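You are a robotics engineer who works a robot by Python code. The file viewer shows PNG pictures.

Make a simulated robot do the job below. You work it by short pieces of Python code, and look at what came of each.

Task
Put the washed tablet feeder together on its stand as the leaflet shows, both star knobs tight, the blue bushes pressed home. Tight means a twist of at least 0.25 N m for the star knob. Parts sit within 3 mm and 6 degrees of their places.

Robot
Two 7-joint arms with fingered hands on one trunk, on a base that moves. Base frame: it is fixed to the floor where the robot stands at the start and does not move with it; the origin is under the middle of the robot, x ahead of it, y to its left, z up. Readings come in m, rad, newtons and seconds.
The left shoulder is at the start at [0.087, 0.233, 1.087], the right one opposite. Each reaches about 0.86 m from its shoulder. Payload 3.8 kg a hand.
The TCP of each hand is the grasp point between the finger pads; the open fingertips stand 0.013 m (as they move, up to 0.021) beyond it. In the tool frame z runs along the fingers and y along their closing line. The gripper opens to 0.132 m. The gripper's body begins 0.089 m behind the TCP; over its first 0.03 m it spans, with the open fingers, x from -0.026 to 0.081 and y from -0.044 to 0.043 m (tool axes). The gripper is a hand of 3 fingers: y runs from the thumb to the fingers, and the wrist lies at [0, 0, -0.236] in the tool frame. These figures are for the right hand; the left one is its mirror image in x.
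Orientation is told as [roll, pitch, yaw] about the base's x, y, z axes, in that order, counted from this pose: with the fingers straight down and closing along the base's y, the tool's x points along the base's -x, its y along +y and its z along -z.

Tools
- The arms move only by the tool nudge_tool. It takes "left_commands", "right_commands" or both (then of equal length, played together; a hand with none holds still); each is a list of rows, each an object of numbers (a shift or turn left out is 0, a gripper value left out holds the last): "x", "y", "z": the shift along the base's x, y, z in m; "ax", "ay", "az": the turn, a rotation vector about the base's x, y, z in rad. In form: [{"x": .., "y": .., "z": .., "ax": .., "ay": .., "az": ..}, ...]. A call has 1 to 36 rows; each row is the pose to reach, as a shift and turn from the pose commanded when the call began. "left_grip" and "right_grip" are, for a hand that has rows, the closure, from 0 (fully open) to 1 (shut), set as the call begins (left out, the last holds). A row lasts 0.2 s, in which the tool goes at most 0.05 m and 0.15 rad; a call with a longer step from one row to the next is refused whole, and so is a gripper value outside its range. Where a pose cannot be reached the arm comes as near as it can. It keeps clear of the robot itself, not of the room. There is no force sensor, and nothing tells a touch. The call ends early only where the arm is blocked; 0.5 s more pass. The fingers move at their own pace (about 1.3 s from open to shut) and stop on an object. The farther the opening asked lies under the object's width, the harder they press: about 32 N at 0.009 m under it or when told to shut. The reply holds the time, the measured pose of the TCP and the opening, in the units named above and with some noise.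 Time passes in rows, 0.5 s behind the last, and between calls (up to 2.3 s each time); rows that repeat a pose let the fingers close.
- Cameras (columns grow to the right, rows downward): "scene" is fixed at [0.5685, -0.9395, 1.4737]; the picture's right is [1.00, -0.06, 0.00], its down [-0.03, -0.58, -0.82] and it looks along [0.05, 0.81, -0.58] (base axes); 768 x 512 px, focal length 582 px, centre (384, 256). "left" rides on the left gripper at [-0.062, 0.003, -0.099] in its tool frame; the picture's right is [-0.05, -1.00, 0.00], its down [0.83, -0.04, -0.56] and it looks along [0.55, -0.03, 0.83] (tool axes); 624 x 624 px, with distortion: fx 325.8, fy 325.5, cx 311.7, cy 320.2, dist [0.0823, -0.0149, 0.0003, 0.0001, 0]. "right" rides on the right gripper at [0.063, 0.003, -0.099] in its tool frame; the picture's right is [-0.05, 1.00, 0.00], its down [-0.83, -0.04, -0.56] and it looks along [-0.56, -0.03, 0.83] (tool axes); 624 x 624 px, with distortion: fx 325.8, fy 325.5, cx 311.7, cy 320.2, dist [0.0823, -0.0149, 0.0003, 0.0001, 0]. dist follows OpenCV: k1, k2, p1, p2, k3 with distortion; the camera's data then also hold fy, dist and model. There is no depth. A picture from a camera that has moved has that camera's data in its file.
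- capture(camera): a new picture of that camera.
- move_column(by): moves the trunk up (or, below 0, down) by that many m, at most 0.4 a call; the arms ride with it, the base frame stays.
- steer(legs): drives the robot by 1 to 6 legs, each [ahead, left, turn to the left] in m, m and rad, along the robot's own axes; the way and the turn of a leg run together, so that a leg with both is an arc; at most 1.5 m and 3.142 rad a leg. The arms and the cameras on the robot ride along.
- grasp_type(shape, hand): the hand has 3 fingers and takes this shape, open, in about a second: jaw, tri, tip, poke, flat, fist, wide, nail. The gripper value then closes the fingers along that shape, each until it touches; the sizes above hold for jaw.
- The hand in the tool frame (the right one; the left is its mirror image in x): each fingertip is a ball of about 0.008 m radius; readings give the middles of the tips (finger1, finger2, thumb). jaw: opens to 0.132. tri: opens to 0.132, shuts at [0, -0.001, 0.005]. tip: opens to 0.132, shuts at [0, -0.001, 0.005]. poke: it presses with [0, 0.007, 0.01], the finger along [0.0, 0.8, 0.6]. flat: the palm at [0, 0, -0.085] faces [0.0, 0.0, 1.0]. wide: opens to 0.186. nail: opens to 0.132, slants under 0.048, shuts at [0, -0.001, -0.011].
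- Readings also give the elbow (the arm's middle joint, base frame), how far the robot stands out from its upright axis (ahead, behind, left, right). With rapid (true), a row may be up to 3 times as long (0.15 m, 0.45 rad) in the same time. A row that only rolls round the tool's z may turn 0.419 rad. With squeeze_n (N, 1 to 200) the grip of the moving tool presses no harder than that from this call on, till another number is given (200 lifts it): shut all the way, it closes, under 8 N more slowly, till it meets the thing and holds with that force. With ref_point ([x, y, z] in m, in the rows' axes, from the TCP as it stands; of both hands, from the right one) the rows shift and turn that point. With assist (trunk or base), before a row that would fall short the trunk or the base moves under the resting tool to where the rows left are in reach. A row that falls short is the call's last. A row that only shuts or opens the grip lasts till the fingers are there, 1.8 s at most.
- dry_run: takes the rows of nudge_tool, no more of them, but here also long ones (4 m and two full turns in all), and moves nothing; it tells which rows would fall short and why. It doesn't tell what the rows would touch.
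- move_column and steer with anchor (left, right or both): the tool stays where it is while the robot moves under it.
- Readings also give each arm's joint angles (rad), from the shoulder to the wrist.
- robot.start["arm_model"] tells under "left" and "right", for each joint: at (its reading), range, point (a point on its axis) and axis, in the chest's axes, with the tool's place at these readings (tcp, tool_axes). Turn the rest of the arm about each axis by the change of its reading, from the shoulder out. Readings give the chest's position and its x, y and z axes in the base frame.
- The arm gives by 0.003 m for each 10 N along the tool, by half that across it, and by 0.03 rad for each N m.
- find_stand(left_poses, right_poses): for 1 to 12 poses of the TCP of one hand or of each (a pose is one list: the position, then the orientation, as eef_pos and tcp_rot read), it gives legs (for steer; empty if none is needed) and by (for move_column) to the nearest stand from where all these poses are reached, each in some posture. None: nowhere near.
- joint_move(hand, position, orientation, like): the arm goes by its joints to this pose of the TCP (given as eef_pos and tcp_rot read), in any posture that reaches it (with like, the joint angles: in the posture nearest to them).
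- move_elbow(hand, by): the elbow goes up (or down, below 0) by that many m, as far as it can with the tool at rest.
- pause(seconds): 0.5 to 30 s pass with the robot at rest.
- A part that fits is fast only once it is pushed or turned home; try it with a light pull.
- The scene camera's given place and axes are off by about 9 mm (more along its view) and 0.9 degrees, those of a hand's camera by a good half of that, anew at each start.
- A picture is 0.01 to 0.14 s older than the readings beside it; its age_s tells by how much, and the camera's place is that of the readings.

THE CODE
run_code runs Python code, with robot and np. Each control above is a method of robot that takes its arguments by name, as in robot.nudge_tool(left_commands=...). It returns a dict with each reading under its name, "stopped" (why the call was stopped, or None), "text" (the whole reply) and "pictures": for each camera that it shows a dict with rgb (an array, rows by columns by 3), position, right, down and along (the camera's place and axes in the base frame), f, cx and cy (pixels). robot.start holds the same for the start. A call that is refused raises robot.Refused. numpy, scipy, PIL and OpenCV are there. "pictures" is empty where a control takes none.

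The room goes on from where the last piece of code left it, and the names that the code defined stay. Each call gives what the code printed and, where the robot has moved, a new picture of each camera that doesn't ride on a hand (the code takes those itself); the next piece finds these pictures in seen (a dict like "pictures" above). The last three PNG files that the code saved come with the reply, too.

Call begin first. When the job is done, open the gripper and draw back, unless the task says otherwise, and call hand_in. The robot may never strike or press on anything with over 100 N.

Request:
begin()

```text
The code runs in /workdir/runs/start0.
time: 0.0
left_eef_pos: [0.4041, 0.1708, 1.1156]
left_tcp_rot: [0.001, 0.001, 0.0]
left_finger_gap: 0.1322
left_shape: jaw
left_fingertips: [[-0.0119, 0.0741, 0.0051], [0.0121, 0.0735, 0.0059], [-0.0004, -0.0742, 0.0028]]
left_joint angles: [2.274, 1.23, -0.963, 1.862, -1.014, 2.011, -0.234]
left_elbow: [0.3182, 0.421, 1.2115]
right_eef_pos: [0.3436, -0.1396, 1.0734]
right_tcp_rot: [0.0, -0.001, 0.0]
right_finger_gap: 0.1316
right_shape: jaw
right_fingertips: [[0.0121, 0.0738, 0.005], [-0.0119, 0.0733, 0.005], [0.0002, -0.0752, 0.0042]]
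right_joint angles: [2.08, 1.105, -0.705, 2.124, 2.159, -2.011, 0.117]
right_elbow: [0.3504, -0.4023, 1.1703]
trunk travel left (down, up): [-0.375, 0.107]
robot x, y, heading: [-0.0001, -0.002, 0.001]
stands out: [0.492, 0.28, 0.493, 0.477]
chest position: [0.041, 0.0017, 1.0744]
chest axes: [[0.8929, 0.0, -0.4503], [0.0, 1.0, 0.0], [0.4503, 0.0, 0.8929]]
at 0 s; pictures: scene
```

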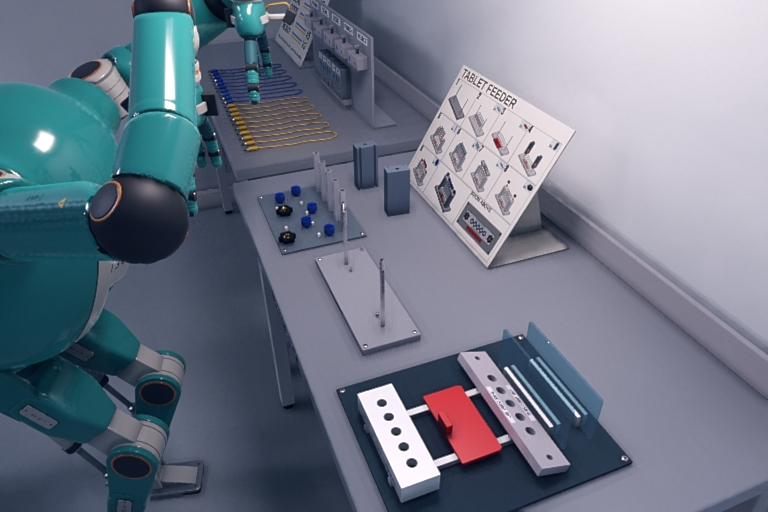

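```python
import json
from PIL import Image
print({k:(v if k!='pictures' else None) for k,v in robot.start.items() if k not in('text',)})
for c in ['scene','left','right']:
    r=robot.capture(camera=c)
    p=r['pictures'][c]
    print(c,{k:v for k,v in p.items() if k!='rgb'})
    im=Image.fromarray(p['rgb'])
    if c=='scene': im=im.resize((1536,1024),Image.LANCZOS)
    im.save(f'{c}0.png')
```

```text
{'stopped': None, 'time': 0.0, 'left_eef_pos': [0.4041, 0.1708, 1.1156], 'left_tcp_rot': [0.001, 0.001, 0.0], 'left_finger_gap': 0.1322, 'left_shape': 'jaw', 'left_fingertips': [[-0.0119, 0.0741, 0.0051], [0.0121, 0.0735, 0.0059], [-0.0004, -0.0742, 0.0028]], 'left_joint angles': [2.274, 1.23, -0.963, 1.862, -1.014, 2.011, -0.234], 'left_elbow': [0.3182, 0.421, 1.2115], 'right_eef_pos': [0.3436, -0.1396, 1.0734], 'right_tcp_rot': [0.0, -0.001, 0.0], 'right_finger_gap': 0.1316, 'right_shape': 'jaw', 'right_fingertips': [[0.0121, 0.0738, 0.005], [-0.0119, 0.0733, 0.005], [0.0002, -0.0752, 0.0042]], 'right_joint angles': [2.08, 1.105, -0.705, 2.124, 2.159, -2.011, 0.117], 'right_elbow': [0.3504, -0.4023, 1.1703], 'trunk travel left (down, up)': [-0.375, 0.107], 'robot x, y, heading': [-0.0001, -0.002, 0.001], 'stands out': [0.492, 0.28, 0.493, 0.477], 'chest position': [0.041, 0.0017, 1.0744], 'chest axes': [[0.8929, 0.0, -0.4503], [0.0, 1.0, 0.0], [0.4503, 0.0, 0.8929]], 'pictures': None, 'arm_model': {'left': {'at': [2.27364, 1.23046, -0.96272, 1.86296, -1.01316, 2.00992, -0.2337], 'range': [[-1.15192, 2.96706], [-0.40143, 2.56563], [-2.56563, 2.56563], [0.03491, 2.51327], [-2.86234, 2.86234], [-2.00713, 2.00713], [-3.00197, 3.00197]], 'point': [[0.02, 0.1739, 0.0], [0.0356, 0.233, 0.0321], [0.0797, 0.296, 0.0907], [0.1865, 0.4218, 0.2475], [0.2001, 0.3503, 0.3156], [0.1993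, 0.1722, 0.4117], [0.2241, 0.1721, 0.3626]], 'axis': [[0.0, -0.9553, -0.2955], [-0.6464, -0.2255, 0.7289], [-0.4559, -0.652, -0.6059], [0.8801, -0.2285, -0.4163], [0.004, 0.8802, -0.4746], [0.8686, 0.2321, 0.4378], [-0.4502, 0.0005, 0.8929]], 'slides': [False, False, False, False, False, False, False], 'tcp': [0.3057, 0.172, 0.2006], 'tool_axes': [[-0.8929, -0.0006, -0.4502], [-0.0003, 1.0, -0.0008], [0.4502, -0.0005, -0.8929]]}, 'right': {'at': [2.08096, 1.10479, -0.70564, 2.12354, 2.15915, -2.0101, 0.11746], 'range': [[-1.15192, 2.96706], [-0.40143, 2.56563], [-2.56563, 2.56563], [0.03491, 2.51327], [-2.86234, 2.86234], [-2.00713, 2.00713], [-3.00197, 3.00197]], 'point': [[0.02, -0.1739, 0.0], [0.0378, -0.2339, 0.029], [0.0963, -0.2909, 0.0809], [0.2339, -0.4032, 0.2232], [0.2224, -0.3216, 0.2794], [0.1644, -0.1397, 0.3464], [0.1893, -0.1397, 0.2974]], 'axis': [[0.0, -0.9553, 0.2955], [0.4884, -0.2579, -0.8337], [0.6049, -0.5885, 0.5364], [-0.7955, -0.416, 0.4407], [-0.2868, 0.899, 0.331], [0.8856, 0.117, 0.4495], [0.4526, -0.0003, -0.8917]], 'slides': [False, False, False, False, False, False, False], 'tcp': [0.2713, -0.1397, 0.1357], 'tool_axes': [[-0.8917, 0.0002, -0.4526], [0.0003, 1.0, -0.0002], [0.4526, -0.0003, -0.8917]]}}}
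scene {'position': array([ 0.5685, -0.9395,  1.4737]), 'right': array([ 0.9983, -0.0578,  0.    ]), 'down': array([-0.0334, -0.5777, -0.8156]), 'along': array([ 0.0471,  0.8142, -0.5786]), 'f': 581.5, 'cx': 384.0, 'cy': 256.0, 'age_s': 0.025}
left {'position': array([0.4658, 0.1744, 1.2138]), 'right': array([ 0.0516, -0.9986,  0.001 ]), 'down': array([-0.8306, -0.0424,  0.5553]), 'along': array([-0.5545, -0.0295, -0.8317]), 'f': 325.8, 'cx': 311.7, 'cy': 320.2, 'fy': 325.5, 'dist': array([ 0.0823, -0.0149,  0.0003,  0.0001,  0.    ]), 'model': 'radial', 'age_s': 0.031}
right {'position': array([ 0.2809, -0.137 ,  1.1723]), 'right': array([ 5.140e-02,  9.986e-01, -2.000e-04]), 'down': array([ 0.8291, -0.0426,  0.5575]), 'along': array([ 0.5568, -0.0288, -0.8302]), 'f': 325.8, 'cx': 311.7, 'cy': 320.2, 'fy': 325.5, 'dist': array([ 0.0823, -0.0149,  0.0003,  0.0001,  0.    ]), 'model': 'radial', 'age_s': 0.031}
at 0 s; pictures: scene0.png, left0.png, right0.png
```

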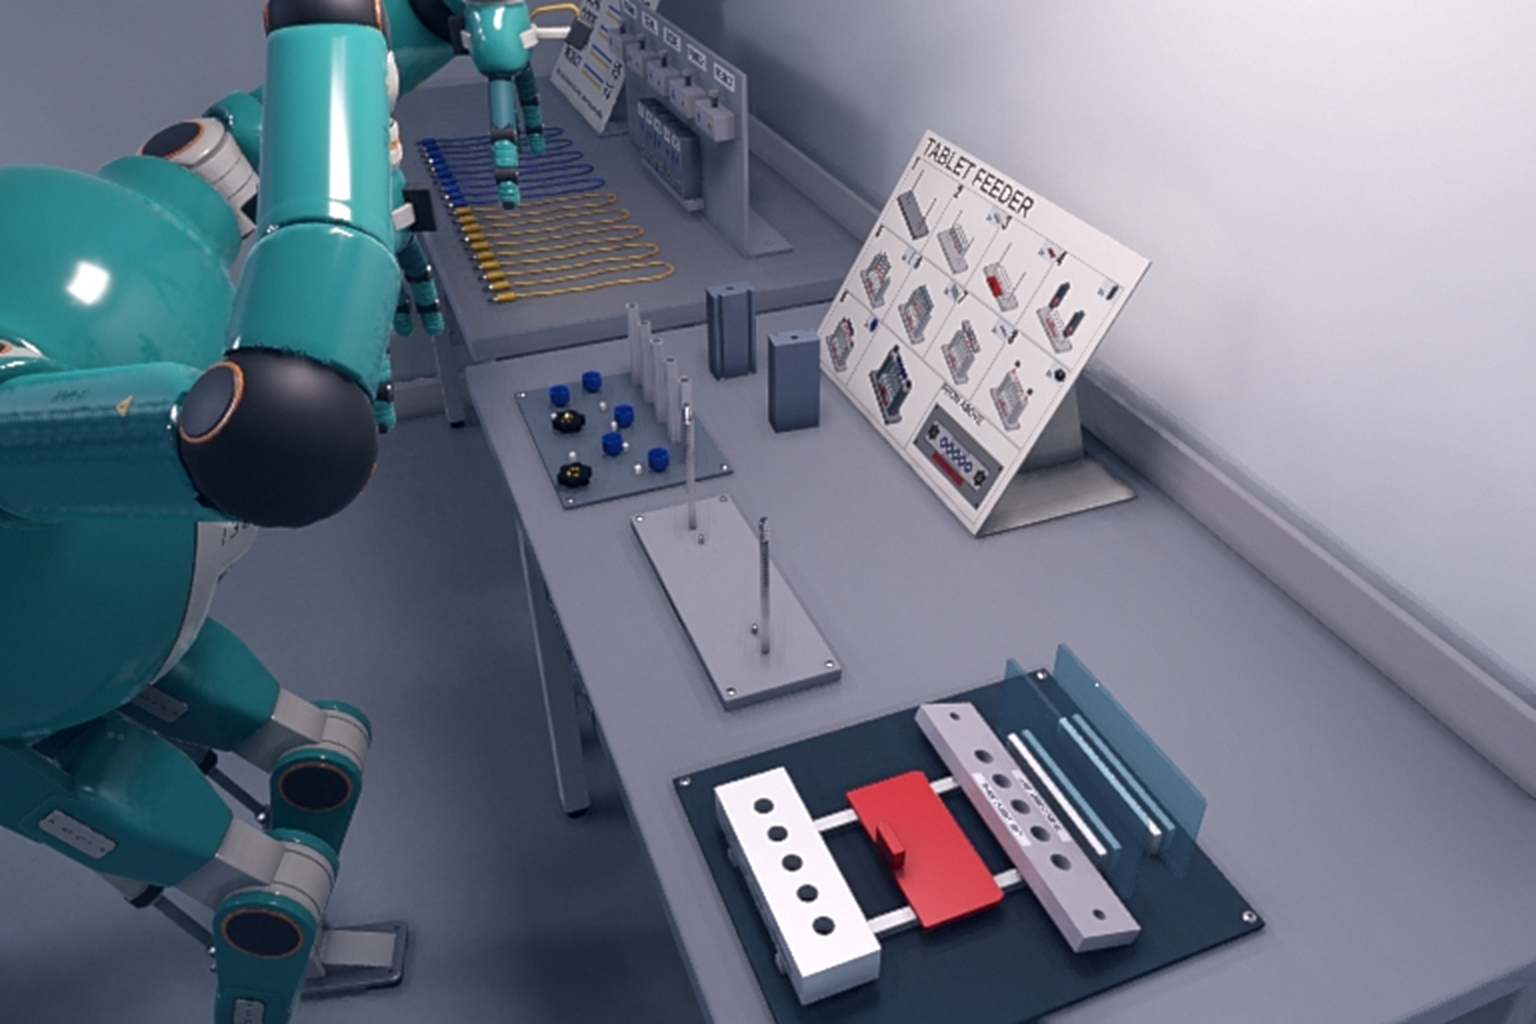

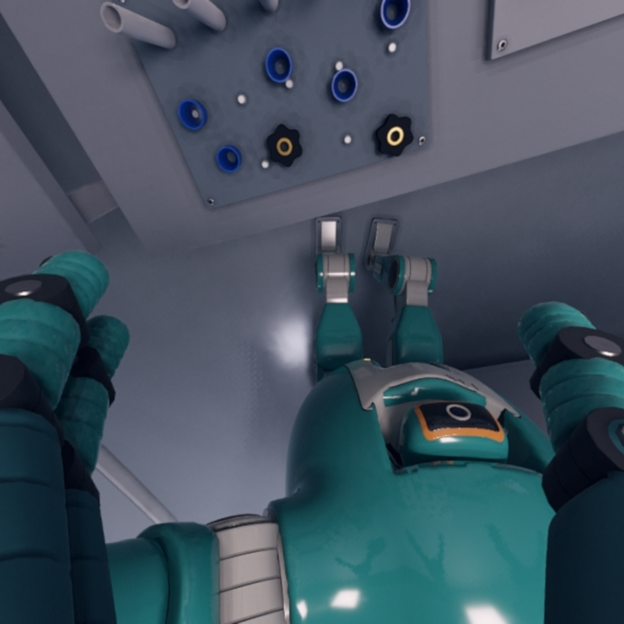

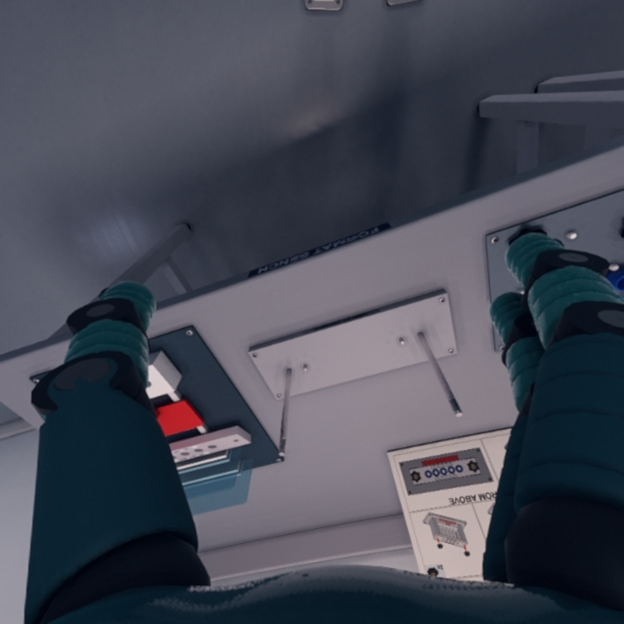

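```python
import cv2, os, pickle
from scipy.spatial.transform import Rotation as Rot
from PIL import Image, ImageDraw
np.set_printoptions(precision=4,suppress=True,linewidth=160)
P={}
def cap(c,name=None,scale=1,save=True):
    r=robot.capture(camera=c); p=dict(r['pictures'][c]); p['read']={k:v for k,v in r.items() if k not in('pictures','text')}
    name=name or c
    P[name]=p
    if save:
        im=Image.fromarray(p['rgb'])
        if scale!=1: im=im.resize((int(im.width*scale),int(im.height*scale)),Image.LANCZOS)
        im.save(name+'.png')
    return p
def KD(p):
    K=np.array([[p['f'],0,p['cx']],[0,p.get('fy',p['f']),p['cy']],[0,0,1.]])
    return K,np.array(p.get('dist',np.zeros(5)),float)
def RC(p): return np.array([p['right'],p['down'],p['along']]).T
def ray(p,uv):
    K,D=KD(p)
    x=cv2.undistortPoints(np.array(uv,float).reshape(-1,1,2),K,D).reshape(-1,2)
    d=np.c_[x,np.ones(len(x))]@RC(p).T
    d/=np.linalg.norm(d,axis=1)[:,None]
    return d if np.ndim(uv)>1 else d[0]
def onz(p,uv,z):
    d=ray(p,uv); o=np.array(p['position'])
    if d.ndim==1: return o+d*(z-o[2])/d[2]
    return o+d*((z-o[2])/d[:,2])[:,None]
def proj(p,X):
    X=np.array(X,float); one=X.ndim==1
    Xc=(X.reshape(-1,3)-p['position'])@RC(p)
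    K,D=KD(p)
    uv=cv2.projectPoints(Xc,np.zeros(3),np.zeros(3),K,D)[0].reshape(-1,2)
    return uv[0] if one else uv
def tri(obs):
    A=np.zeros((3,3));b=np.zeros(3)
    for p,uv in obs:
        d=ray(p,uv);M=np.eye(3)-np.outer(d,d);A+=M;b+=M@p['position']
    X=np.linalg.solve(A,b)
    return X,[np.round(proj(p,X)-uv,1) for p,uv in obs]
def crop(p,box,scale,name,grid=0):
    im=Image.fromarray(p['rgb']).crop(box); im=im.resize((int(im.width*scale),int(im.height*scale)),Image.BICUBIC)
    if grid:
        d=ImageDraw.Draw(im)
        for x in range((box[0]//grid+1)*grid,box[2],grid):
            X=(x+.5-box[0])*scale; d.line([X,0,X,8],fill='yellow'); d.text((X+2,8),str(x),fill='yellow')
        for y in range((box[1]//grid+1)*grid,box[3],grid):
            Y=(y+.5-box[1])*scale; d.line([0,Y,8,Y],fill='yellow'); d.text((10,Y-4),str(y),fill='yellow')
    im.save(name+'.png'); return im
s=cap('scene','s0',save=False); r0=cap('right','r0',save=False); l0=cap('left','l0',save=False)
for a,b in [((320,259.5),(442,298)),((361.5,249.5),(451,350)),((414.5,332),(279,394)),((365,345.5),(254,354)),((342.5,390),(191,332)),((521,337.5),(281,458)),((343.5,203),(459,414)),((382,260),(283,456))]:
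    print(tri([(s,a),(r0,b)]))
for a,b in [((320,259.5),(502,45)),((285.5,250),(422,140)),((260.5,197.5),(211,202))]:
    print(tri([(s,a),(l0,b)]))
crop(s,(400,55,590,275),5,'leaf')
```

```text
(array([0.4995, 0.0174, 0.7968]), [array([ 2.1, -2.7]), array([-3.1, -4.4])])
(array([0.5829, 0.0413, 0.8022]), [array([ 1.8, -3. ]), array([-3.2, -4.2])])
(array([ 0.6653, -0.2115,  0.8003]), [array([ 1.6, -2.1]), array([-1.3, -2.5])])
(array([ 0.5809, -0.2394,  0.8001]), [array([ 2., -2.]), array([-1.5, -2.7])])
(array([ 0.5438, -0.3251,  0.7902]), [array([ 2.4, -1.8]), array([-1.7, -2.7])])
(array([ 0.8449, -0.2269,  0.7924]), [array([ 1.3, -2.1]), array([-1. , -2.1])])
(array([ 0.5508, -0.0058,  0.9407]), [array([ 1.5, -3.7]), array([-5.1, -6.5])])
(array([ 0.6124, -0.1905,  0.9414]), [array([ 2.4, -4. ]), array([-3. , -6.2])])
(array([ 0.5026, -0.0012,  0.8045]), [array([ 3.2, -0.5]), array([-2.3,  9.3])])
(array([0.4278, 0.0495, 0.794 ]), [array([ 2.1, -0. ]), array([-0.6,  4.5])])
(array([0.3464, 0.2965, 0.779 ]), [array([1.6, 0.2]), array([0.3, 3.2])])
at 0 s; pictures: leaf.png
```

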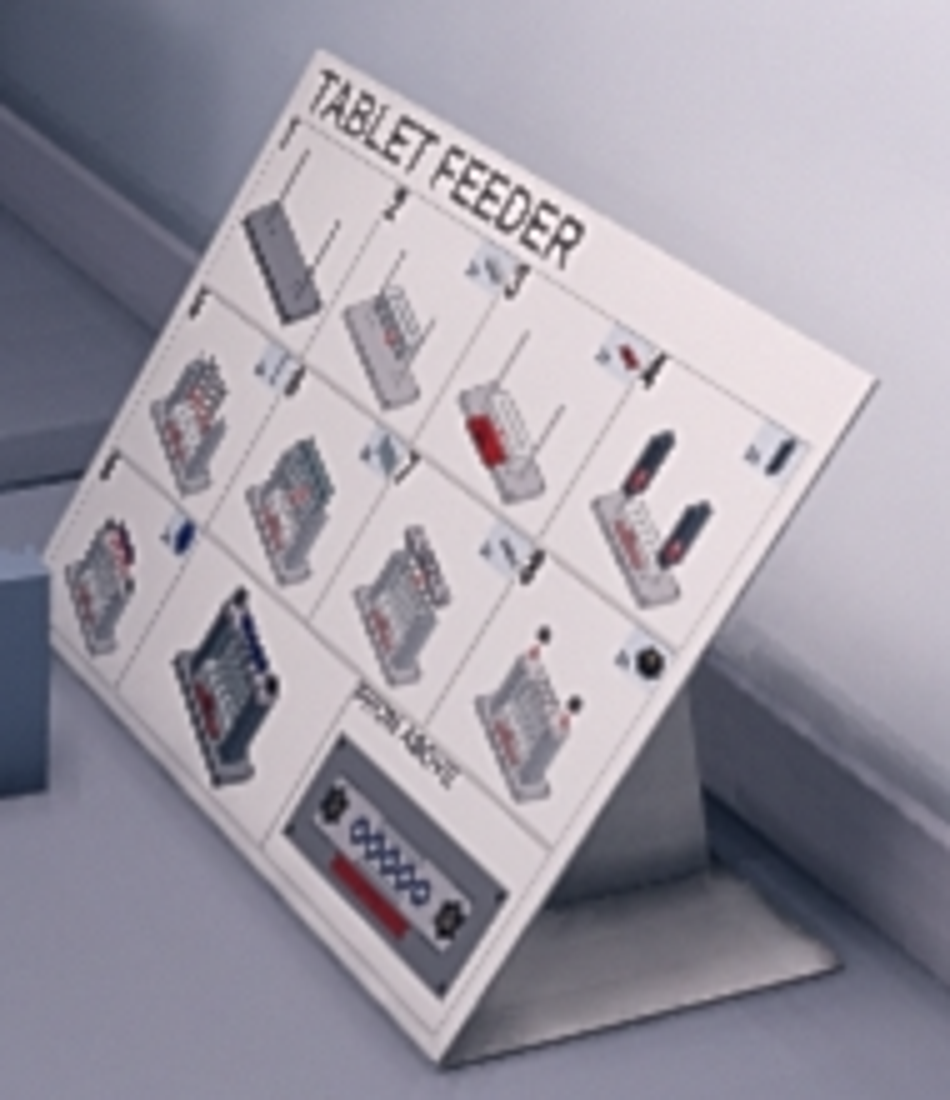

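```python
print(onz(s,(488,267),0.79),onz(s,(409,166),0.79))
print(tri([(s,(488,267)),(r0,(388,451))]))
print('cols',onz(s,(397,213),0.785),onz(s,(366,187),0.785))
print('tray',onz(s,[(342.5,390),(521,337.5),(625,458)],0.79))
R0=np.diag([-1.,1,-1])
def Rrpy(rpy): return Rot.from_euler('xyz',rpy).as_matrix()@R0
def rpyR(R): return Rot.from_matrix(R@R0.T).as_euler('xyz')
def rv(v): return Rot.from_rotvec(v).as_matrix()
def Rz(a): return rv([0,0,a])
LAST={k:v for k,v in robot.start.items()}
def upd(r):
    for k,v in r.items():
        if k not in('pictures',): LAST[k]=v
    return r
def pose(h,r=None):
    r=r or LAST
    return np.array(r[h+'_eef_pos']),Rrpy(r[h+'_tcp_rot'])
r=robot.dry_run(right_commands=[{'x':0.2,'y':0.1,'z':0.0,'ay':-0.3}])
print(r)
```

```text
[ 0.8275 -0.0269  0.79  ] [0.7124 0.4224 0.79  ]
(array([ 0.8291, -0.0259,  0.7943]), [array([ 0.9, -2.1]), array([-1.5, -2.4])])
cols [0.664  0.1975 0.785 ] [0.5973 0.3248 0.785 ]
tray [[ 0.5401 -0.3284  0.79  ]
 [ 0.8424 -0.2295  0.79  ]
 [ 0.9248 -0.4718  0.79  ]]
{'stopped': None, 'text': 'every row is in reach\nright fingertips at the last pose, as now bent (base frame): [[0.534, 0.034, 1.065], [0.557, 0.034, 1.072], [0.546, -0.115, 1.069]]', 'every row is in reach': '', 'right fingertips at the last pose, as now bent (base frame)': [[0.534, 0.034, 1.065], [0.557, 0.034, 1.072], [0.546, -0.115, 1.069]], 'pictures': {}}
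at 0 s; pictures: scene
```

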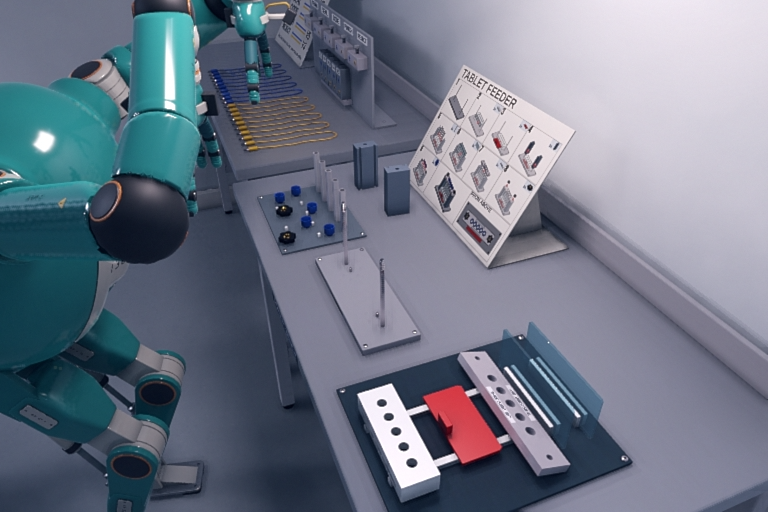

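```python
CMD={h:pose(h) for h in('left','right')}
def sync(h=None):
    for k in ([h] if h else ['left','right']): CMD[k]=pose(k)
def mkrows(h,wps,step=0.04,rstep=0.12,hold=0):
    p0,Ra=CMD[h]; rows=[]; pc,Rc=p0,Ra
    for p,R in wps:
        p=pc if p is None else np.array(p,float); R=Rc if R is None else R
        w=Rot.from_matrix(R@Rc.T).as_rotvec()
        n=max(1,int(np.ceil(max(np.linalg.norm(p-pc)/step,np.linalg.norm(w)/rstep)-1e-6)))
        for i in range(1,n+1):
            rows.append((pc+(p-pc)*i/n, rv(w*i/n)@Rc))
        pc,Rc=p,R
    rows+= [rows[-1]]*hold
    return rows
def torows(h,rows):
    p0,Ra=CMD[h]; out=[]
    for p,R in rows:
        d=p-p0; w=Rot.from_matrix(R@Ra.T).as_rotvec()
        out.append(dict(x=float(d[0]),y=float(d[1]),z=float(d[2]),ax=float(w[0]),ay=float(w[1]),az=float(w[2])))
    return out
def show(h):
    p,R=pose(h); e=p-CMD[h][0]; w=Rot.from_matrix(R@CMD[h][1].T).as_rotvec()
    print(h,'t',LAST['time'],'p',p,'rpy',np.array(LAST[h+'_tcp_rot']),'err mm',np.round(e*1000,1),'rot',np.round(w,3),'gap',LAST[h+'_finger_gap'],'q',LAST[h+'_joint angles'])
def play(h,rows,grip=None,quiet=False,**kw):
    for i in range(0,len(rows),36):
        ch=rows[i:i+36]
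        a={h+'_commands':torows(h,ch)}
        if grip is not None: a[h+'_grip']=float(grip)
        r=upd(robot.nudge_tool(**a,**kw))
        CMD[h]=ch[-1]
        if r['stopped']:
            print('STOPPED',r['stopped']); print(r['text'][:600]); show(h); sync(h); return r
    if not quiet: show(h)
    return r
def go(h,p=None,R=None,grip=None,step=0.04,rstep=0.12,hold=0,quiet=False,**kw):
    return play(h,mkrows(h,[(p,R)],step,rstep,hold),grip,quiet,**kw)
def dry(h,wps,step=0.1,rstep=0.3):
    r=robot.dry_run(**{h+'_commands':torows(h,mkrows(h,wps,step,rstep))}); return r['text']
TH=np.radians(17.6)
print(dry('left',[((0.36,0.40,1.12),None)]))
Rl=Rrpy([0,-0.45,TH])
print(Rl)
print(dry('right',[((0.55,0.0,1.08),Rl),((0.66,0.13,1.04),Rl)]))
```

```text
left hand would fall short: row 3 (row 3: joint 1, 6 at its end (1 is at the shoulder); short by 0.038 m and 0.0 rad; another posture of the arm reaches the last pose; with assist the robot looks for a place from which the rows are in reach)
left fingertips at the last pose, as now bent (base frame): [[0.372, 0.475, 1.115], [0.348, 0.475, 1.115], [0.36, 0.326, 1.116]]
[[-0.8583 -0.3024  0.4146]
 [-0.2723  0.9532  0.1315]
 [-0.435   0.     -0.9004]]
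every row is in reach
right fingertips at the last pose, as now bent (base frame): [[0.63, 0.198, 1.03], [0.651, 0.204, 1.041], [0.685, 0.059, 1.036]]
at 0 s; pictures: scene
```

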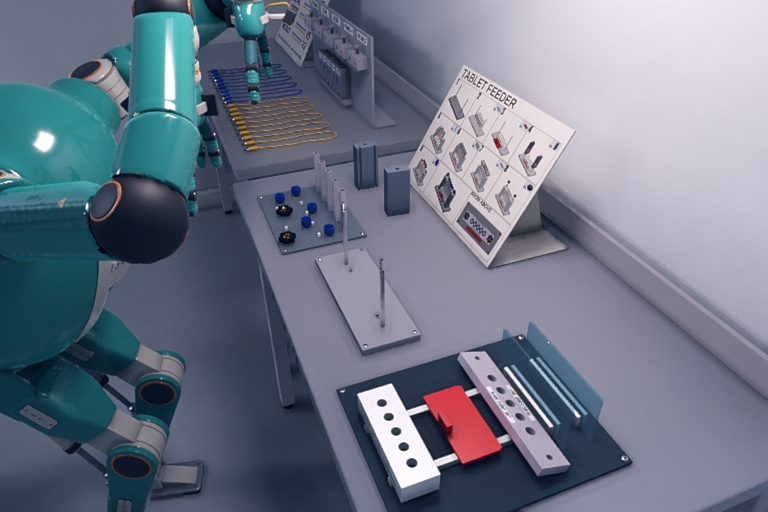

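```python
t=dry('left',[((0.42,0.42,1.12),Rrpy([0,-0.5,0.3]))]); print(t)
if t.startswith('every'):
    go('left',(0.42,0.42,1.12),Rrpy([0,-0.5,0.3]))
    go('right',(0.55,0.0,1.08),Rl)
    go('right',(0.66,0.13,1.04),Rl)
    cap('right','leaf1',2)
```

```text
every row is in reach
left fingertips at the last pose, as now bent (base frame): [[0.411, 0.496, 1.121], [0.391, 0.49, 1.11], [0.444, 0.35, 1.117]]
left t 1.9 p [0.4204 0.4209 1.1189] rpy [-0.002 -0.498  0.305] err mm [ 0.4  0.9 -1.1] rot [-0.002  0.001  0.004] gap 0.1322 q [2.128, 2.039, -0.979, 2.089, -1.372, 1.717, -0.674]
right t 3.8 p [0.5505 0.0006 1.0804] rpy [ 0.    -0.448  0.309] err mm [0.5 0.6 0.4] rot [-0.001  0.002  0.002] gap 0.1316 q [2.304, 0.831, -1.154, 1.642, 1.555, -1.613, -0.532]
right t 5.3 p [0.6619 0.1319 1.0409] rpy [-0.001 -0.445  0.308] err mm [1.9 1.9 0.9] rot [-0.002  0.004  0.   ] gap 0.1316 q [2.372, 0.241, -1.243, 0.654, 1.454, -1.456, -0.934]
at 5 s; pictures: scene, leaf1.png
```

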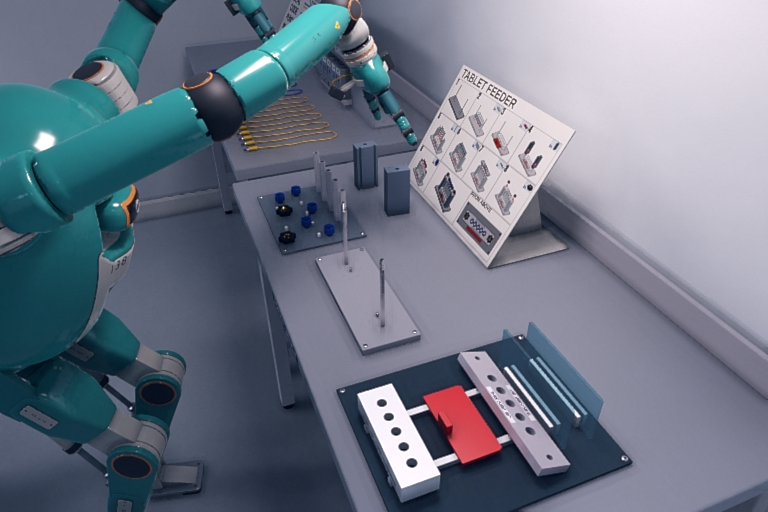

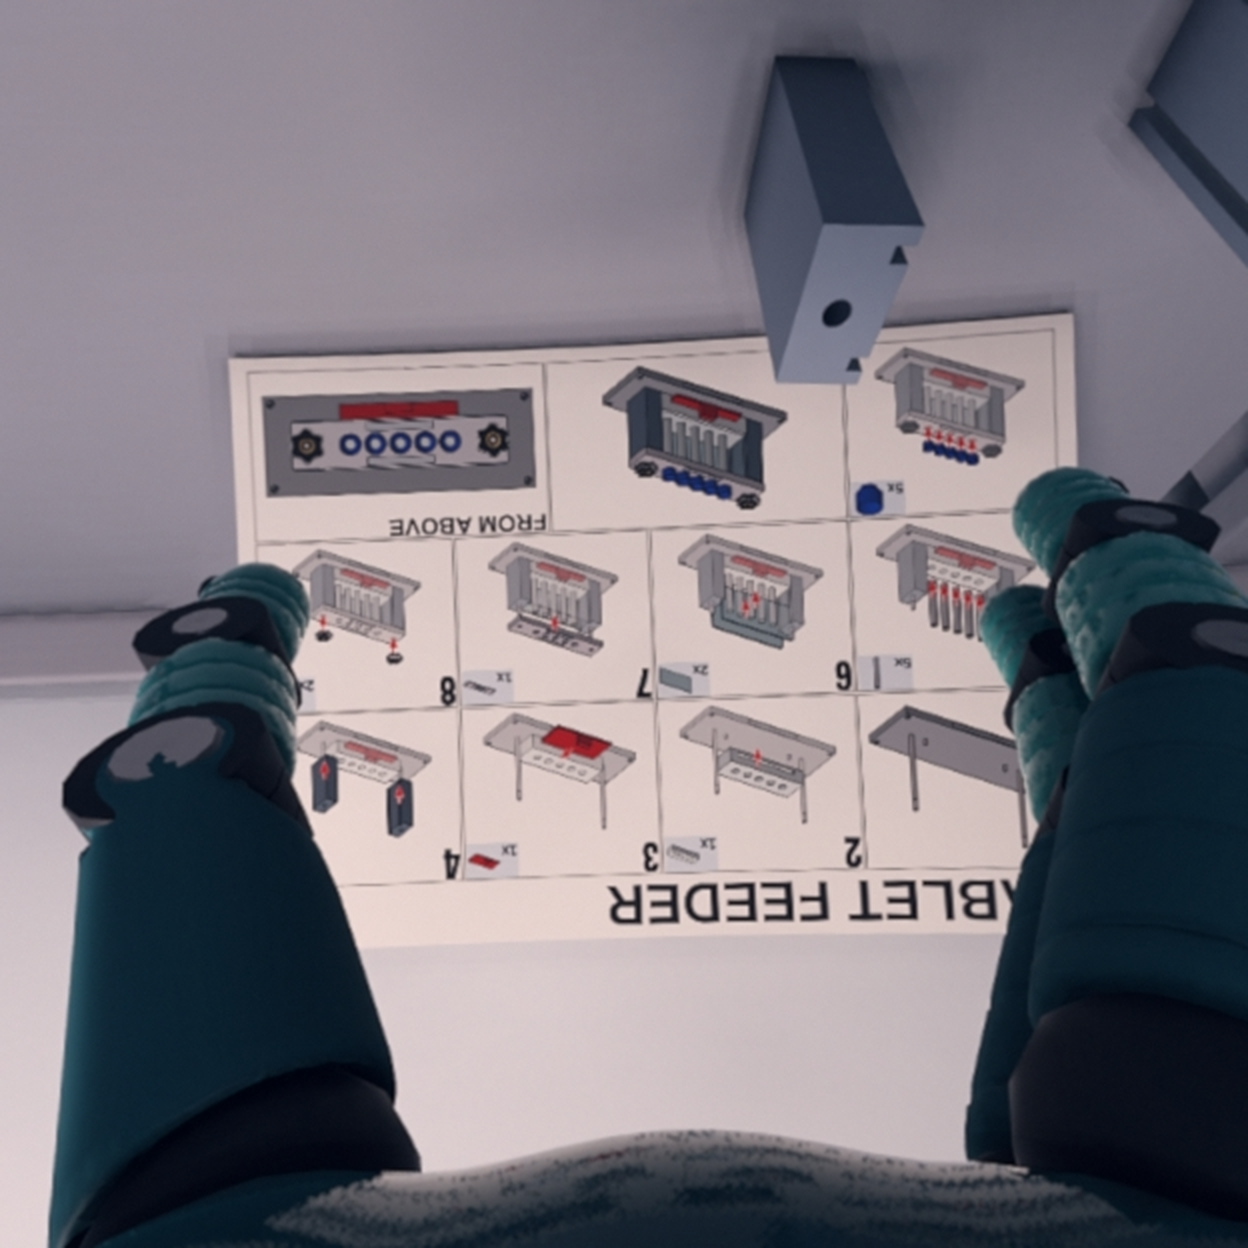

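```python
im=Image.fromarray(P['leaf1']['rgb']).crop((110,150,545,480)).rotate(180); im.resize((im.width*4,im.height*4),Image.BICUBIC).save('a.png')
p=P['leaf1']
for a,b in [((488,267),(115,179)),((464,65),None),((576,131),None)]:
    if b: print(tri([(s,a),(p,b)]))
print(p['position'])
```

```text
(array([ 0.8306, -0.0273,  0.7937]), [array([ 1.8, -1.5]), array([-1.3, -4.9])])
[0.5665 0.1048 1.1026]
at 5 s; pictures: a.png
```

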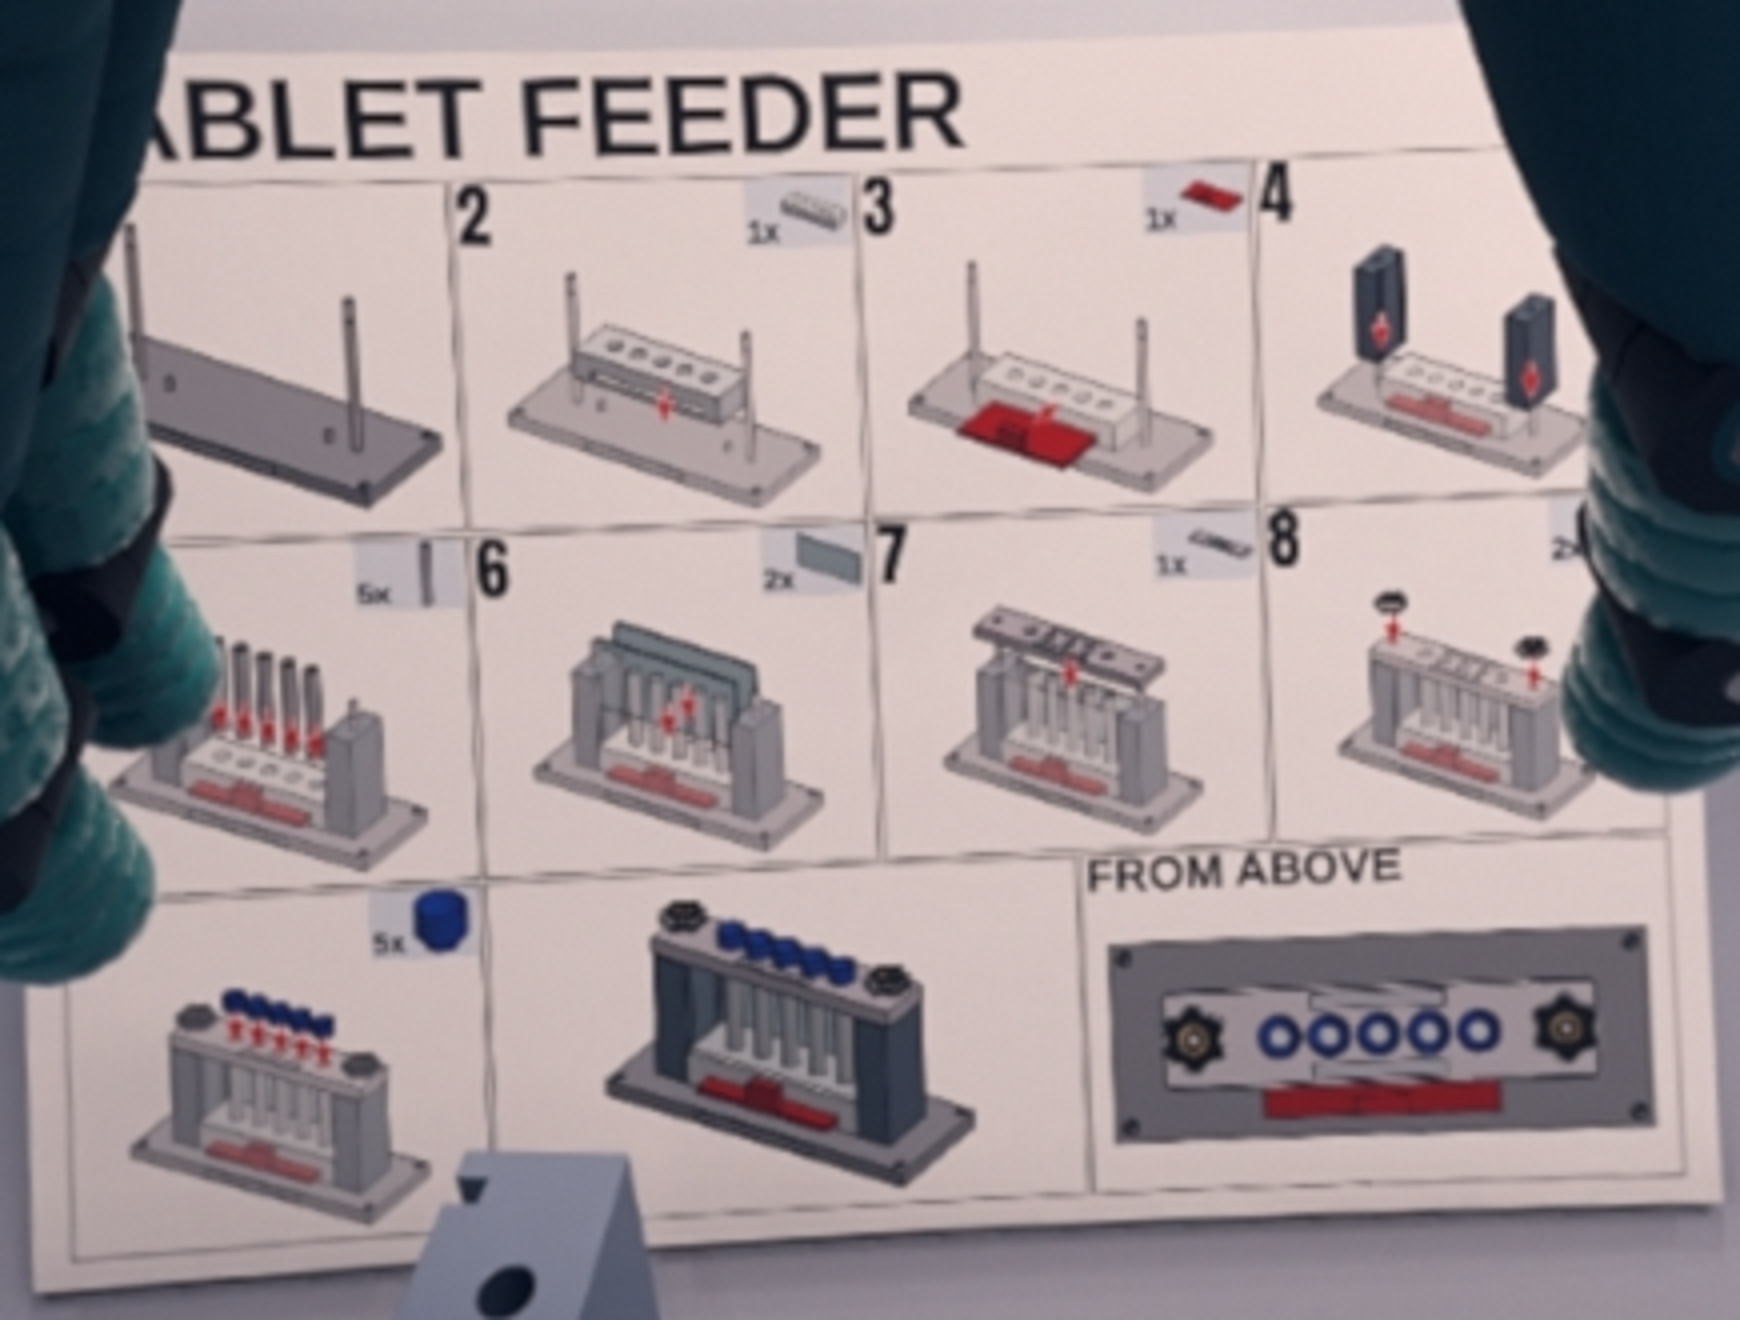

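```python
go('right',(0.5,-0.05,1.1),Rrpy([0,-0.5,0]))
go('right',(0.44,-0.25,1.1),Rrpy([0,-0.5,0]))
r=upd(robot.steer(legs=[[0.0,-0.25,0.0],[0.0,0,0.307]])); print(r['text'])
```

```text
right t 7.2 p [ 0.499  -0.0472  1.0987] rpy [-0.002 -0.501 -0.001] err mm [-1.   2.8 -1.3] rot [-0.002 -0.001 -0.002] gap 0.1316 q [2.377, 0.946, -1.15, 1.885, 1.587, -1.754, -0.103]
right t 8.8 p [ 0.4375 -0.2485  1.0991] rpy [ 0.003 -0.505  0.002] err mm [-2.5  1.5 -0.9] rot [ 0.003 -0.005  0.003] gap 0.1316 q [2.217, 1.646, -0.979, 2.25, 1.782, -1.684, -0.41]
time: 12.7
left_eef_pos: [0.2717, 0.2754, 1.1198]
left_tcp_rot: [-0.002, -0.5, 0.614]
left_finger_gap: 0.1322
left_shape: jaw
left_fingertips: [[-0.0119, 0.0741, 0.0051], [0.0121, 0.0735, 0.0059], [-0.0004, -0.0742, 0.0028]]
left_joint angles: [2.222, 2.033, -1.077, 2.098, -1.386, 1.723, -0.668]
left_elbow: [-0.0692, 0.2978, 1.1818]
right_eef_pos: [0.4934, -0.3547, 1.0998]
right_tcp_rot: [0.0, -0.502, 0.311]
right_finger_gap: 0.1316
right_shape: jaw
right_fingertips: [[0.0121, 0.0738, 0.005], [-0.0119, 0.0733, 0.005], [0.0002, -0.0752, 0.0042]]
right_joint angles: [2.217, 1.642, -0.981, 2.244, 1.78, -1.688, -0.41]
right_elbow: [0.3601, -0.6687, 1.2017]
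trunk travel left (down, up): [-0.378, 0.104]
robot x, y, heading: [-0.0023, -0.2547, 0.31]
stands out: [0.463, 0.28, 0.616, 0.57]
chest position: [0.0391, -0.2411, 1.077]
chest axes: [[0.8521, 0.2747, -0.4456], [-0.3068, 0.9518, 0.0001], [0.4241, 0.1366, 0.8952]]
at 13 s; pictures: scene
```

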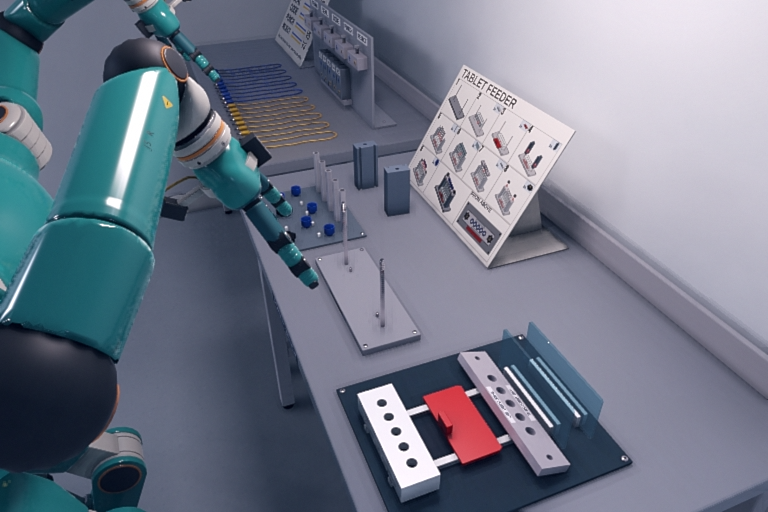

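```python
sync()
AM=robot.start['arm_model']
def fkc(h,q):
    m=AM[h]; R=np.eye(3); t=np.zeros(3); axes=[];pts=[]
    for i in range(7):
        a=np.array(m['axis'][i]); a/=np.linalg.norm(a); c=np.array(m['point'][i])
        axes.append(R@a); pts.append(R@c+t)
        Ri=rv(a*(q[i]-m['at'][i])); ti=c-Ri@c
        t=R@ti+t; R=R@Ri
    return R@np.array(m['tcp'])+t, R@np.array(m['tool_axes']).T, np.array(axes), np.array(pts)
def chest(r=None):
    r=r or LAST
    return np.array(r['chest position']),np.array(r['chest axes']).T
def fk(h,q,ch=None):
    c,C=ch or chest(); p,R,A,Pp=fkc(h,q); return C@p+c,C@R,A@C.T,Pp@C.T+c
for h in('left','right'):
    p,R,A,Pp=fk(h,LAST[h+'_joint angles']); print(p,rpyR(R),pose(h)[0],LAST[h+'_tcp_rot'],Pp[3],LAST[h+'_elbow'])
from scipy.optimize import least_squares
def ik(h,p,R,q0=None,ch=None,w=0.01):
    lo,hi=np.array(AM[h]['range']).T
    q0=np.clip(np.array(LAST[h+'_joint angles'] if q0 is None else q0),lo+1e-3,hi-1e-3)
    def f(q):
        pp,RR,_,_=fk(h,q,ch)
        return np.r_[(pp-p)*3,Rot.from_matrix(RR@R.T).as_rotvec(),w*(q-q0),0.003*((q-(lo+hi)/2)/((hi-lo)/2))**7*10]
    s=least_squares(f,q0,bounds=(lo,hi),max_nfev=60)
    e=f(s.x); return s.x,np.linalg.norm(e[:3])/3,np.linalg.norm(e[3:6])
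RT=Rz(TH)
def T2B(x): return np.array(x,float)@RT.T
def B2T(x): return np.array(x,float)@RT
c,C=chest(); print(B2T(c))
for du in (0.1,0.18):
  ch=(c+T2B([du,-0.02,0]),C)
  for h in ('right','left'):
    for z in (0.82,1.0):
      for yaw in (0,90,-90,180):
        q,e1,e2=ik(h,T2B([0.525,-0.27,z]),Rrpy([0,0,TH+np.radians(yaw)]),ch=ch)
        print(du,h,z,yaw,np.round(q,2),round(e1,3),round(e2,3))
```

```text
[0.2719 0.2749 1.1181] [-0.0009 -0.4992  0.6141] [0.2717 0.2754 1.1198] [-0.002, -0.5, 0.614] [-0.0699  0.2939  1.1832] [-0.0692, 0.2978, 1.1818]
[ 0.4945 -0.355   1.0993] [-0.001  -0.5027  0.3115] [ 0.4934 -0.3547  1.0998] [0.0, -0.502, 0.311] [ 0.3639 -0.6689  1.2014] [0.3601, -0.6687, 1.2017]
[-0.0356 -0.2416  1.077 ]
0.1 right 0.82 0 [ 1.99  0.7  -1.43  1.62  1.61 -1.43 -0.22] 0.0 0.0
0.1 right 0.82 90 [ 1.98  0.7  -1.43  1.62  1.61 -1.44 -1.79] 0.0 0.0
0.1 right 0.82 -90 [ 1.99  0.7  -1.44  1.62  1.62 -1.43  1.35] 0.0 0.0
0.1 right 0.82 180 [ 2.17  0.72 -1.69  1.86  1.57 -1.22 -3.  ] 0.04 0.157
0.1 right 1.0 0 [ 2.37  0.77 -1.46  1.51  1.97 -1.6  -0.32] 0.0 0.0
0.1 right 1.0 90 [ 2.34  0.77 -1.42  1.51  1.94 -1.62 -1.88] 0.0 0.0
0.1 right 1.0 -90 [ 2.4   0.77 -1.5   1.51  1.99 -1.57  1.24] 0.0 0.0
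0.1 right 1.0 180 [ 1.98  0.63 -0.85  1.76  1.63 -2.01 -3.  ] 0.057 0.149
0.1 left 0.82 0 [ 2.02  0.64 -1.46  1.57 -1.51  1.42 -0.22] 0.0 0.0
0.1 left 0.82 90 [ 2.03  0.65 -1.47  1.57 -1.5   1.41  1.35] 0.0 0.0
0.1 left 0.82 -90 [ 2.01  0.64 -1.45  1.57 -1.52  1.43 -1.79] 0.0 0.0
0.1 left 0.82 180 [ 2.48  0.53 -2.14  1.56 -0.95  0.92  2.73] 0.0 0.002
0.1 left 1.0 0 [ 2.39  0.71 -1.48  1.46 -1.16  1.58 -0.33] 0.0 0.0
0.1 left 1.0 90 [ 2.42  0.72 -1.53  1.46 -1.12  1.55  1.23] 0.0 0.0
0.1 left 1.0 -90 [ 2.37  0.71 -1.44  1.46 -1.18  1.61 -1.89] 0.0 0.0
0.1 left 1.0 180 [ 2.62  0.69 -1.83  1.46 -0.91  1.38  2.69] 0.0 0.001
0.18 right 0.82 0 [ 1.99  0.75 -1.44  1.93  1.58 -1.42  0.04] 0.0 0.0
0.18 right 0.82 90 [ 1.99  0.75 -1.43  1.93  1.58 -1.43 -1.53] 0.0 0.0
0.18 right 0.82 -90 [ 1.99  0.75 -1.44  1.93  1.58 -1.42  1.61] 0.0 0.0
0.18 right 0.82 180 [ 2.04  0.75 -1.5   1.98  1.57 -1.38 -3.  ] 0.011 0.041
0.18 right 1.0 0 [ 2.38  0.84 -1.39  1.82  2.   -1.57 -0.07] 0.0 0.0
0.18 right 1.0 90 [ 2.34  0.84 -1.34  1.82  1.98 -1.6  -1.63] 0.0 0.0
0.18 right 1.0 -90 [ 2.41  0.85 -1.43  1.82  2.02 -1.54  1.49] 0.0 0.0
0.18 right 1.0 180 [ 1.98  0.65 -0.83  1.86  1.73 -2.01 -3.  ] 0.012 0.031
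0.18 left 0.82 0 [ 2.02  0.69 -1.46  1.88 -1.55  1.41  0.05] 0.0 0.0
0.18 left 0.82 90 [ 2.02  0.69 -1.46  1.88 -1.54  1.4   1.62] 0.0 0.0
0.18 left 0.82 -90 [ 2.01  0.69 -1.45  1.88 -1.55  1.41 -1.52] 0.0 0.0
0.18 left 0.82 180 [ 2.73  0.43 -2.34  1.86 -0.77  0.63  2.8 ] 0.001 0.003
0.18 left 1.0 0 [ 2.41  0.79 -1.41  1.77 -1.13  1.55 -0.07] 0.0 0.0
0.18 left 1.0 90 [ 2.45  0.79 -1.47  1.77 -1.1   1.51  1.48] 0.0 0.0
0.18 left 1.0 -90 [ 2.37  0.78 -1.37  1.77 -1.16  1.58 -1.63] 0.0 0.0
0.18 left 1.0 180 [ 2.76  0.76 -1.89  1.77 -0.84  1.25  2.86] 0.001 0.002
at 13 s; pictures: none, as the robot has not moved
```

```python
r=upd(robot.steer(legs=[[0.13,-0.02,0.0]])); print(r['stopped'],r['robot x, y, heading'],r['stands out']); sync()
def RY(yaw,pitch=0,roll=0): return Rrpy([np.radians(roll),np.radians(pitch),TH+np.radians(yaw)])
def gt(h,x,R=None,**kw): return go(h,None if x is None else T2B(x),R,**kw)
MOUNT={}
for h,p in(('right',r0),('left',l0)):
    pp,RR=pose(h,p['read']); MOUNT[h]=(RR.T@(p['position']-pp),RR.T@RC(p)); print(h,MOUNT[h])
def lookpose(h,target,dist,R,uv=(312,250)):
    # tool position (table frame) so that target shows at pixel uv at distance dist
    t,Rm=MOUNT[h]; d=np.array([(uv[0]-311.7)/325.8,(uv[1]-320.2)/325.5,1]); d/=np.linalg.norm(d)
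    return B2T(T2B(target)-R@Rm@d*dist-R@t)
R=RY(0,10); x=lookpose('right',(0.525,-0.27,0.8),0.33,R,(312,230)); print(x)
print(dry('right',[(T2B(x),R)]))
```

```text
None [0.1222, -0.2341, 0.311] [0.462, 0.28, 0.617, 0.57]
Traceback (most recent call last):
  File "code9", line 7, in <module>
    pp,RR=pose(h,p['read']); MOUNT[h]=(RR.T@(p['position']-pp),RR.T@RC(p)); print(h,MOUNT[h])
          ~~~~^^^^^^^^^^^^^
  File "code3", line 18, in pose
    return np.array(r[h+'_eef_pos']),Rrpy(r[h+'_tcp_rot'])
                    ~^^^^^^^^^^^^^^
KeyError: 'right_eef_pos'
at 14 s; pictures: scene
```

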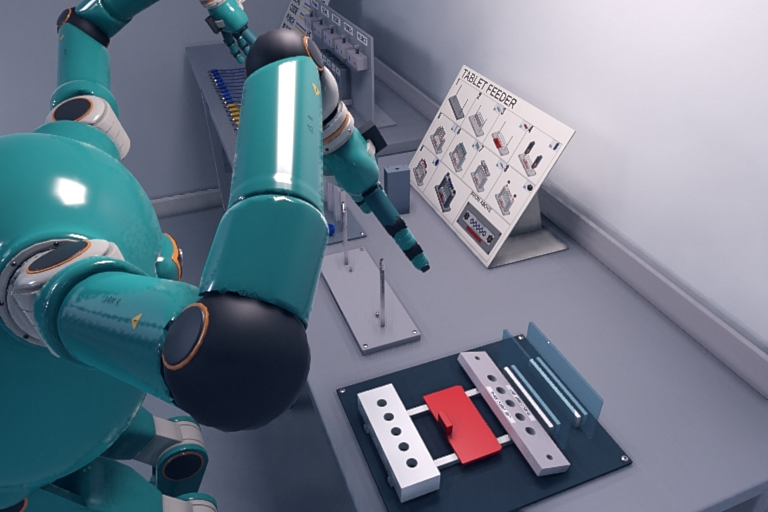

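```python
print(r0['read'])
for h,p in(('right',r0),('left',l0)):
    pp,RR=pose(h,robot.start); MOUNT[h]=(RR.T@(p['position']-pp),RR.T@RC(p)); print(h,MOUNT[h])
def lookpose(h,target,dist,R,uv=(312,250)):
    t,Rm=MOUNT[h]; d=np.array([(uv[0]-311.7)/325.8,(uv[1]-320.2)/325.5,1]); d/=np.linalg.norm(d)
    return B2T(T2B(target)-R@Rm@d*dist-R@t)
for i in range(4):
    p=cap('right',save=False); print(p['position'],p['along'],p['age_s'])
for i in range(3):
    r=upd(robot.pause(seconds=0.5)); print(r['right_eef_pos'],r['right_tcp_rot'],r['robot x, y, heading'])
p=cap('right',save=False); pp,RR=pose('right'); print(RR.T@(p['position']-pp),RR.T@RC(p))
R=RY(0,5); x=lookpose('right',(0.525,-0.27,0.8),0.33,R,(312,200)); print(x)
print(dry('right',[(T2B(x),R)]))
```

```text
{'stopped': None, 'taken': ''}
right (array([ 0.0626,  0.0026, -0.099 ]), array([[-0.0514, -0.8297, -0.556 ],
       [ 0.9986, -0.0426, -0.0288],
       [ 0.0003, -0.5567,  0.8308]]))
left (array([-0.0616,  0.0037, -0.0983]), array([[-0.0516,  0.8312,  0.5537],
       [-0.9986, -0.0418, -0.0303],
       [-0.0021, -0.5545,  0.8322]]))
[ 0.5177 -0.3625  1.1561] [ 0.8526  0.2432 -0.4625] 0.034
[ 0.5177 -0.3625  1.1561] [ 0.8526  0.2432 -0.4625] 0.034
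[ 0.5177 -0.3625  1.1561] [ 0.8526  0.2432 -0.4625] 0.034
[ 0.5177 -0.3625  1.1561] [ 0.8526  0.2432 -0.4625] 0.034
[0.6179, -0.3345, 1.0991] [0.0, -0.502, 0.311] [0.1224, -0.234, 0.311]
[0.618, -0.3344, 1.0991] [0.0, -0.502, 0.311] [0.1224, -0.234, 0.311]
[0.618, -0.3344, 1.0991] [0.0, -0.502, 0.311] [0.1224, -0.234, 0.311]
[ 0.0619  0.0023 -0.0992] [[-0.0508 -0.83   -0.5555]
 [ 0.9987 -0.0419 -0.0288]
 [ 0.0005 -0.5562  0.831 ]]
[ 0.5297 -0.2688  1.0223]
every row is in reach
right fingertips at the last pose, as now bent (base frame): [[0.552, -0.029, 1.017], [0.575, -0.022, 1.015], [0.609, -0.167, 1.017]]
at 16 s; pictures: scene
```

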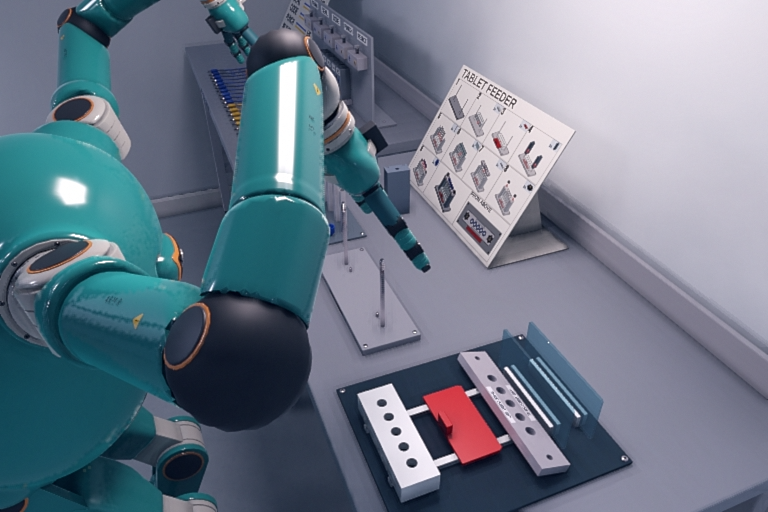

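```python
def onplane(p,uv,pt,n):
    d=ray(p,uv); o=np.array(p['position']); return o+d*((pt-o)@n)/(d@n)
br=B2T([0.829,-0.026,0.79]); print(br)
tr=B2T(onplane(s,(576,131),T2B(br),T2B([0,1,0]))); print(tr)
up=(tr-br)/np.linalg.norm(tr-br); n=np.cross(up,[0,1,0]); print(up,n)
tl=B2T(onplane(s,(464,65),T2B(br),T2B(n))); print(tl)
for nm,a,b in(('A',0.25,0.62),('B',0.5,0.6),('C',0.25,0.2),('D',0.6,0.25)):
    tg=br+(tl-tr)*a+(tr-br)*b
    R=RY(0,-25); x=lookpose('right',tg,0.2,R,(312,290)); print(nm,tg,x,(x-br)@n,dry('right',[(T2B(x),R)])[:150])
```

```text
[ 0.7823 -0.2754  0.79  ]
[ 0.9286 -0.2754  1.0536]
[0.4853 0.     0.8743] [-0.8743  0.      0.4853]
[0.9256 0.1522 1.048 ]
A [ 0.8723 -0.1685  0.952 ] [ 0.8101 -0.1664  1.0077] 0.08139179755185365 right hand would fall short: row 5 (row 5: the arm is stretched; short by 0.054 m and 0.0 rad; no clear posture reaches the last pose from here; it do
B [ 0.8686 -0.0616  0.9454] [ 0.8064 -0.0594  1.0011] 0.08139179755185359 right hand would fall short: row 5, 6 (row 5: the arm is stretched; short by 0.022 m and 0.0 rad; no clear posture reaches the last pose from here; it
C [ 0.8108 -0.1685  0.8413] [ 0.7487 -0.1664  0.897 ] 0.08139179755185362 every row is in reach
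right fingertips at the last pose, as now bent (base frame): [[0.733, 0.136, 0.886], [0.754, 0.143, 0.896], [0.788, -0.003, 0.89
D [ 0.8171 -0.0188  0.8526] [ 0.7549 -0.0167  0.9083] 0.08139179755185358 right hand would fall short: row 6 (row 6: the arm is stretched; short by 0.092 m and 0.0 rad; no clear posture reaches the last pose from here; it do
at 16 s; pictures: scene
```

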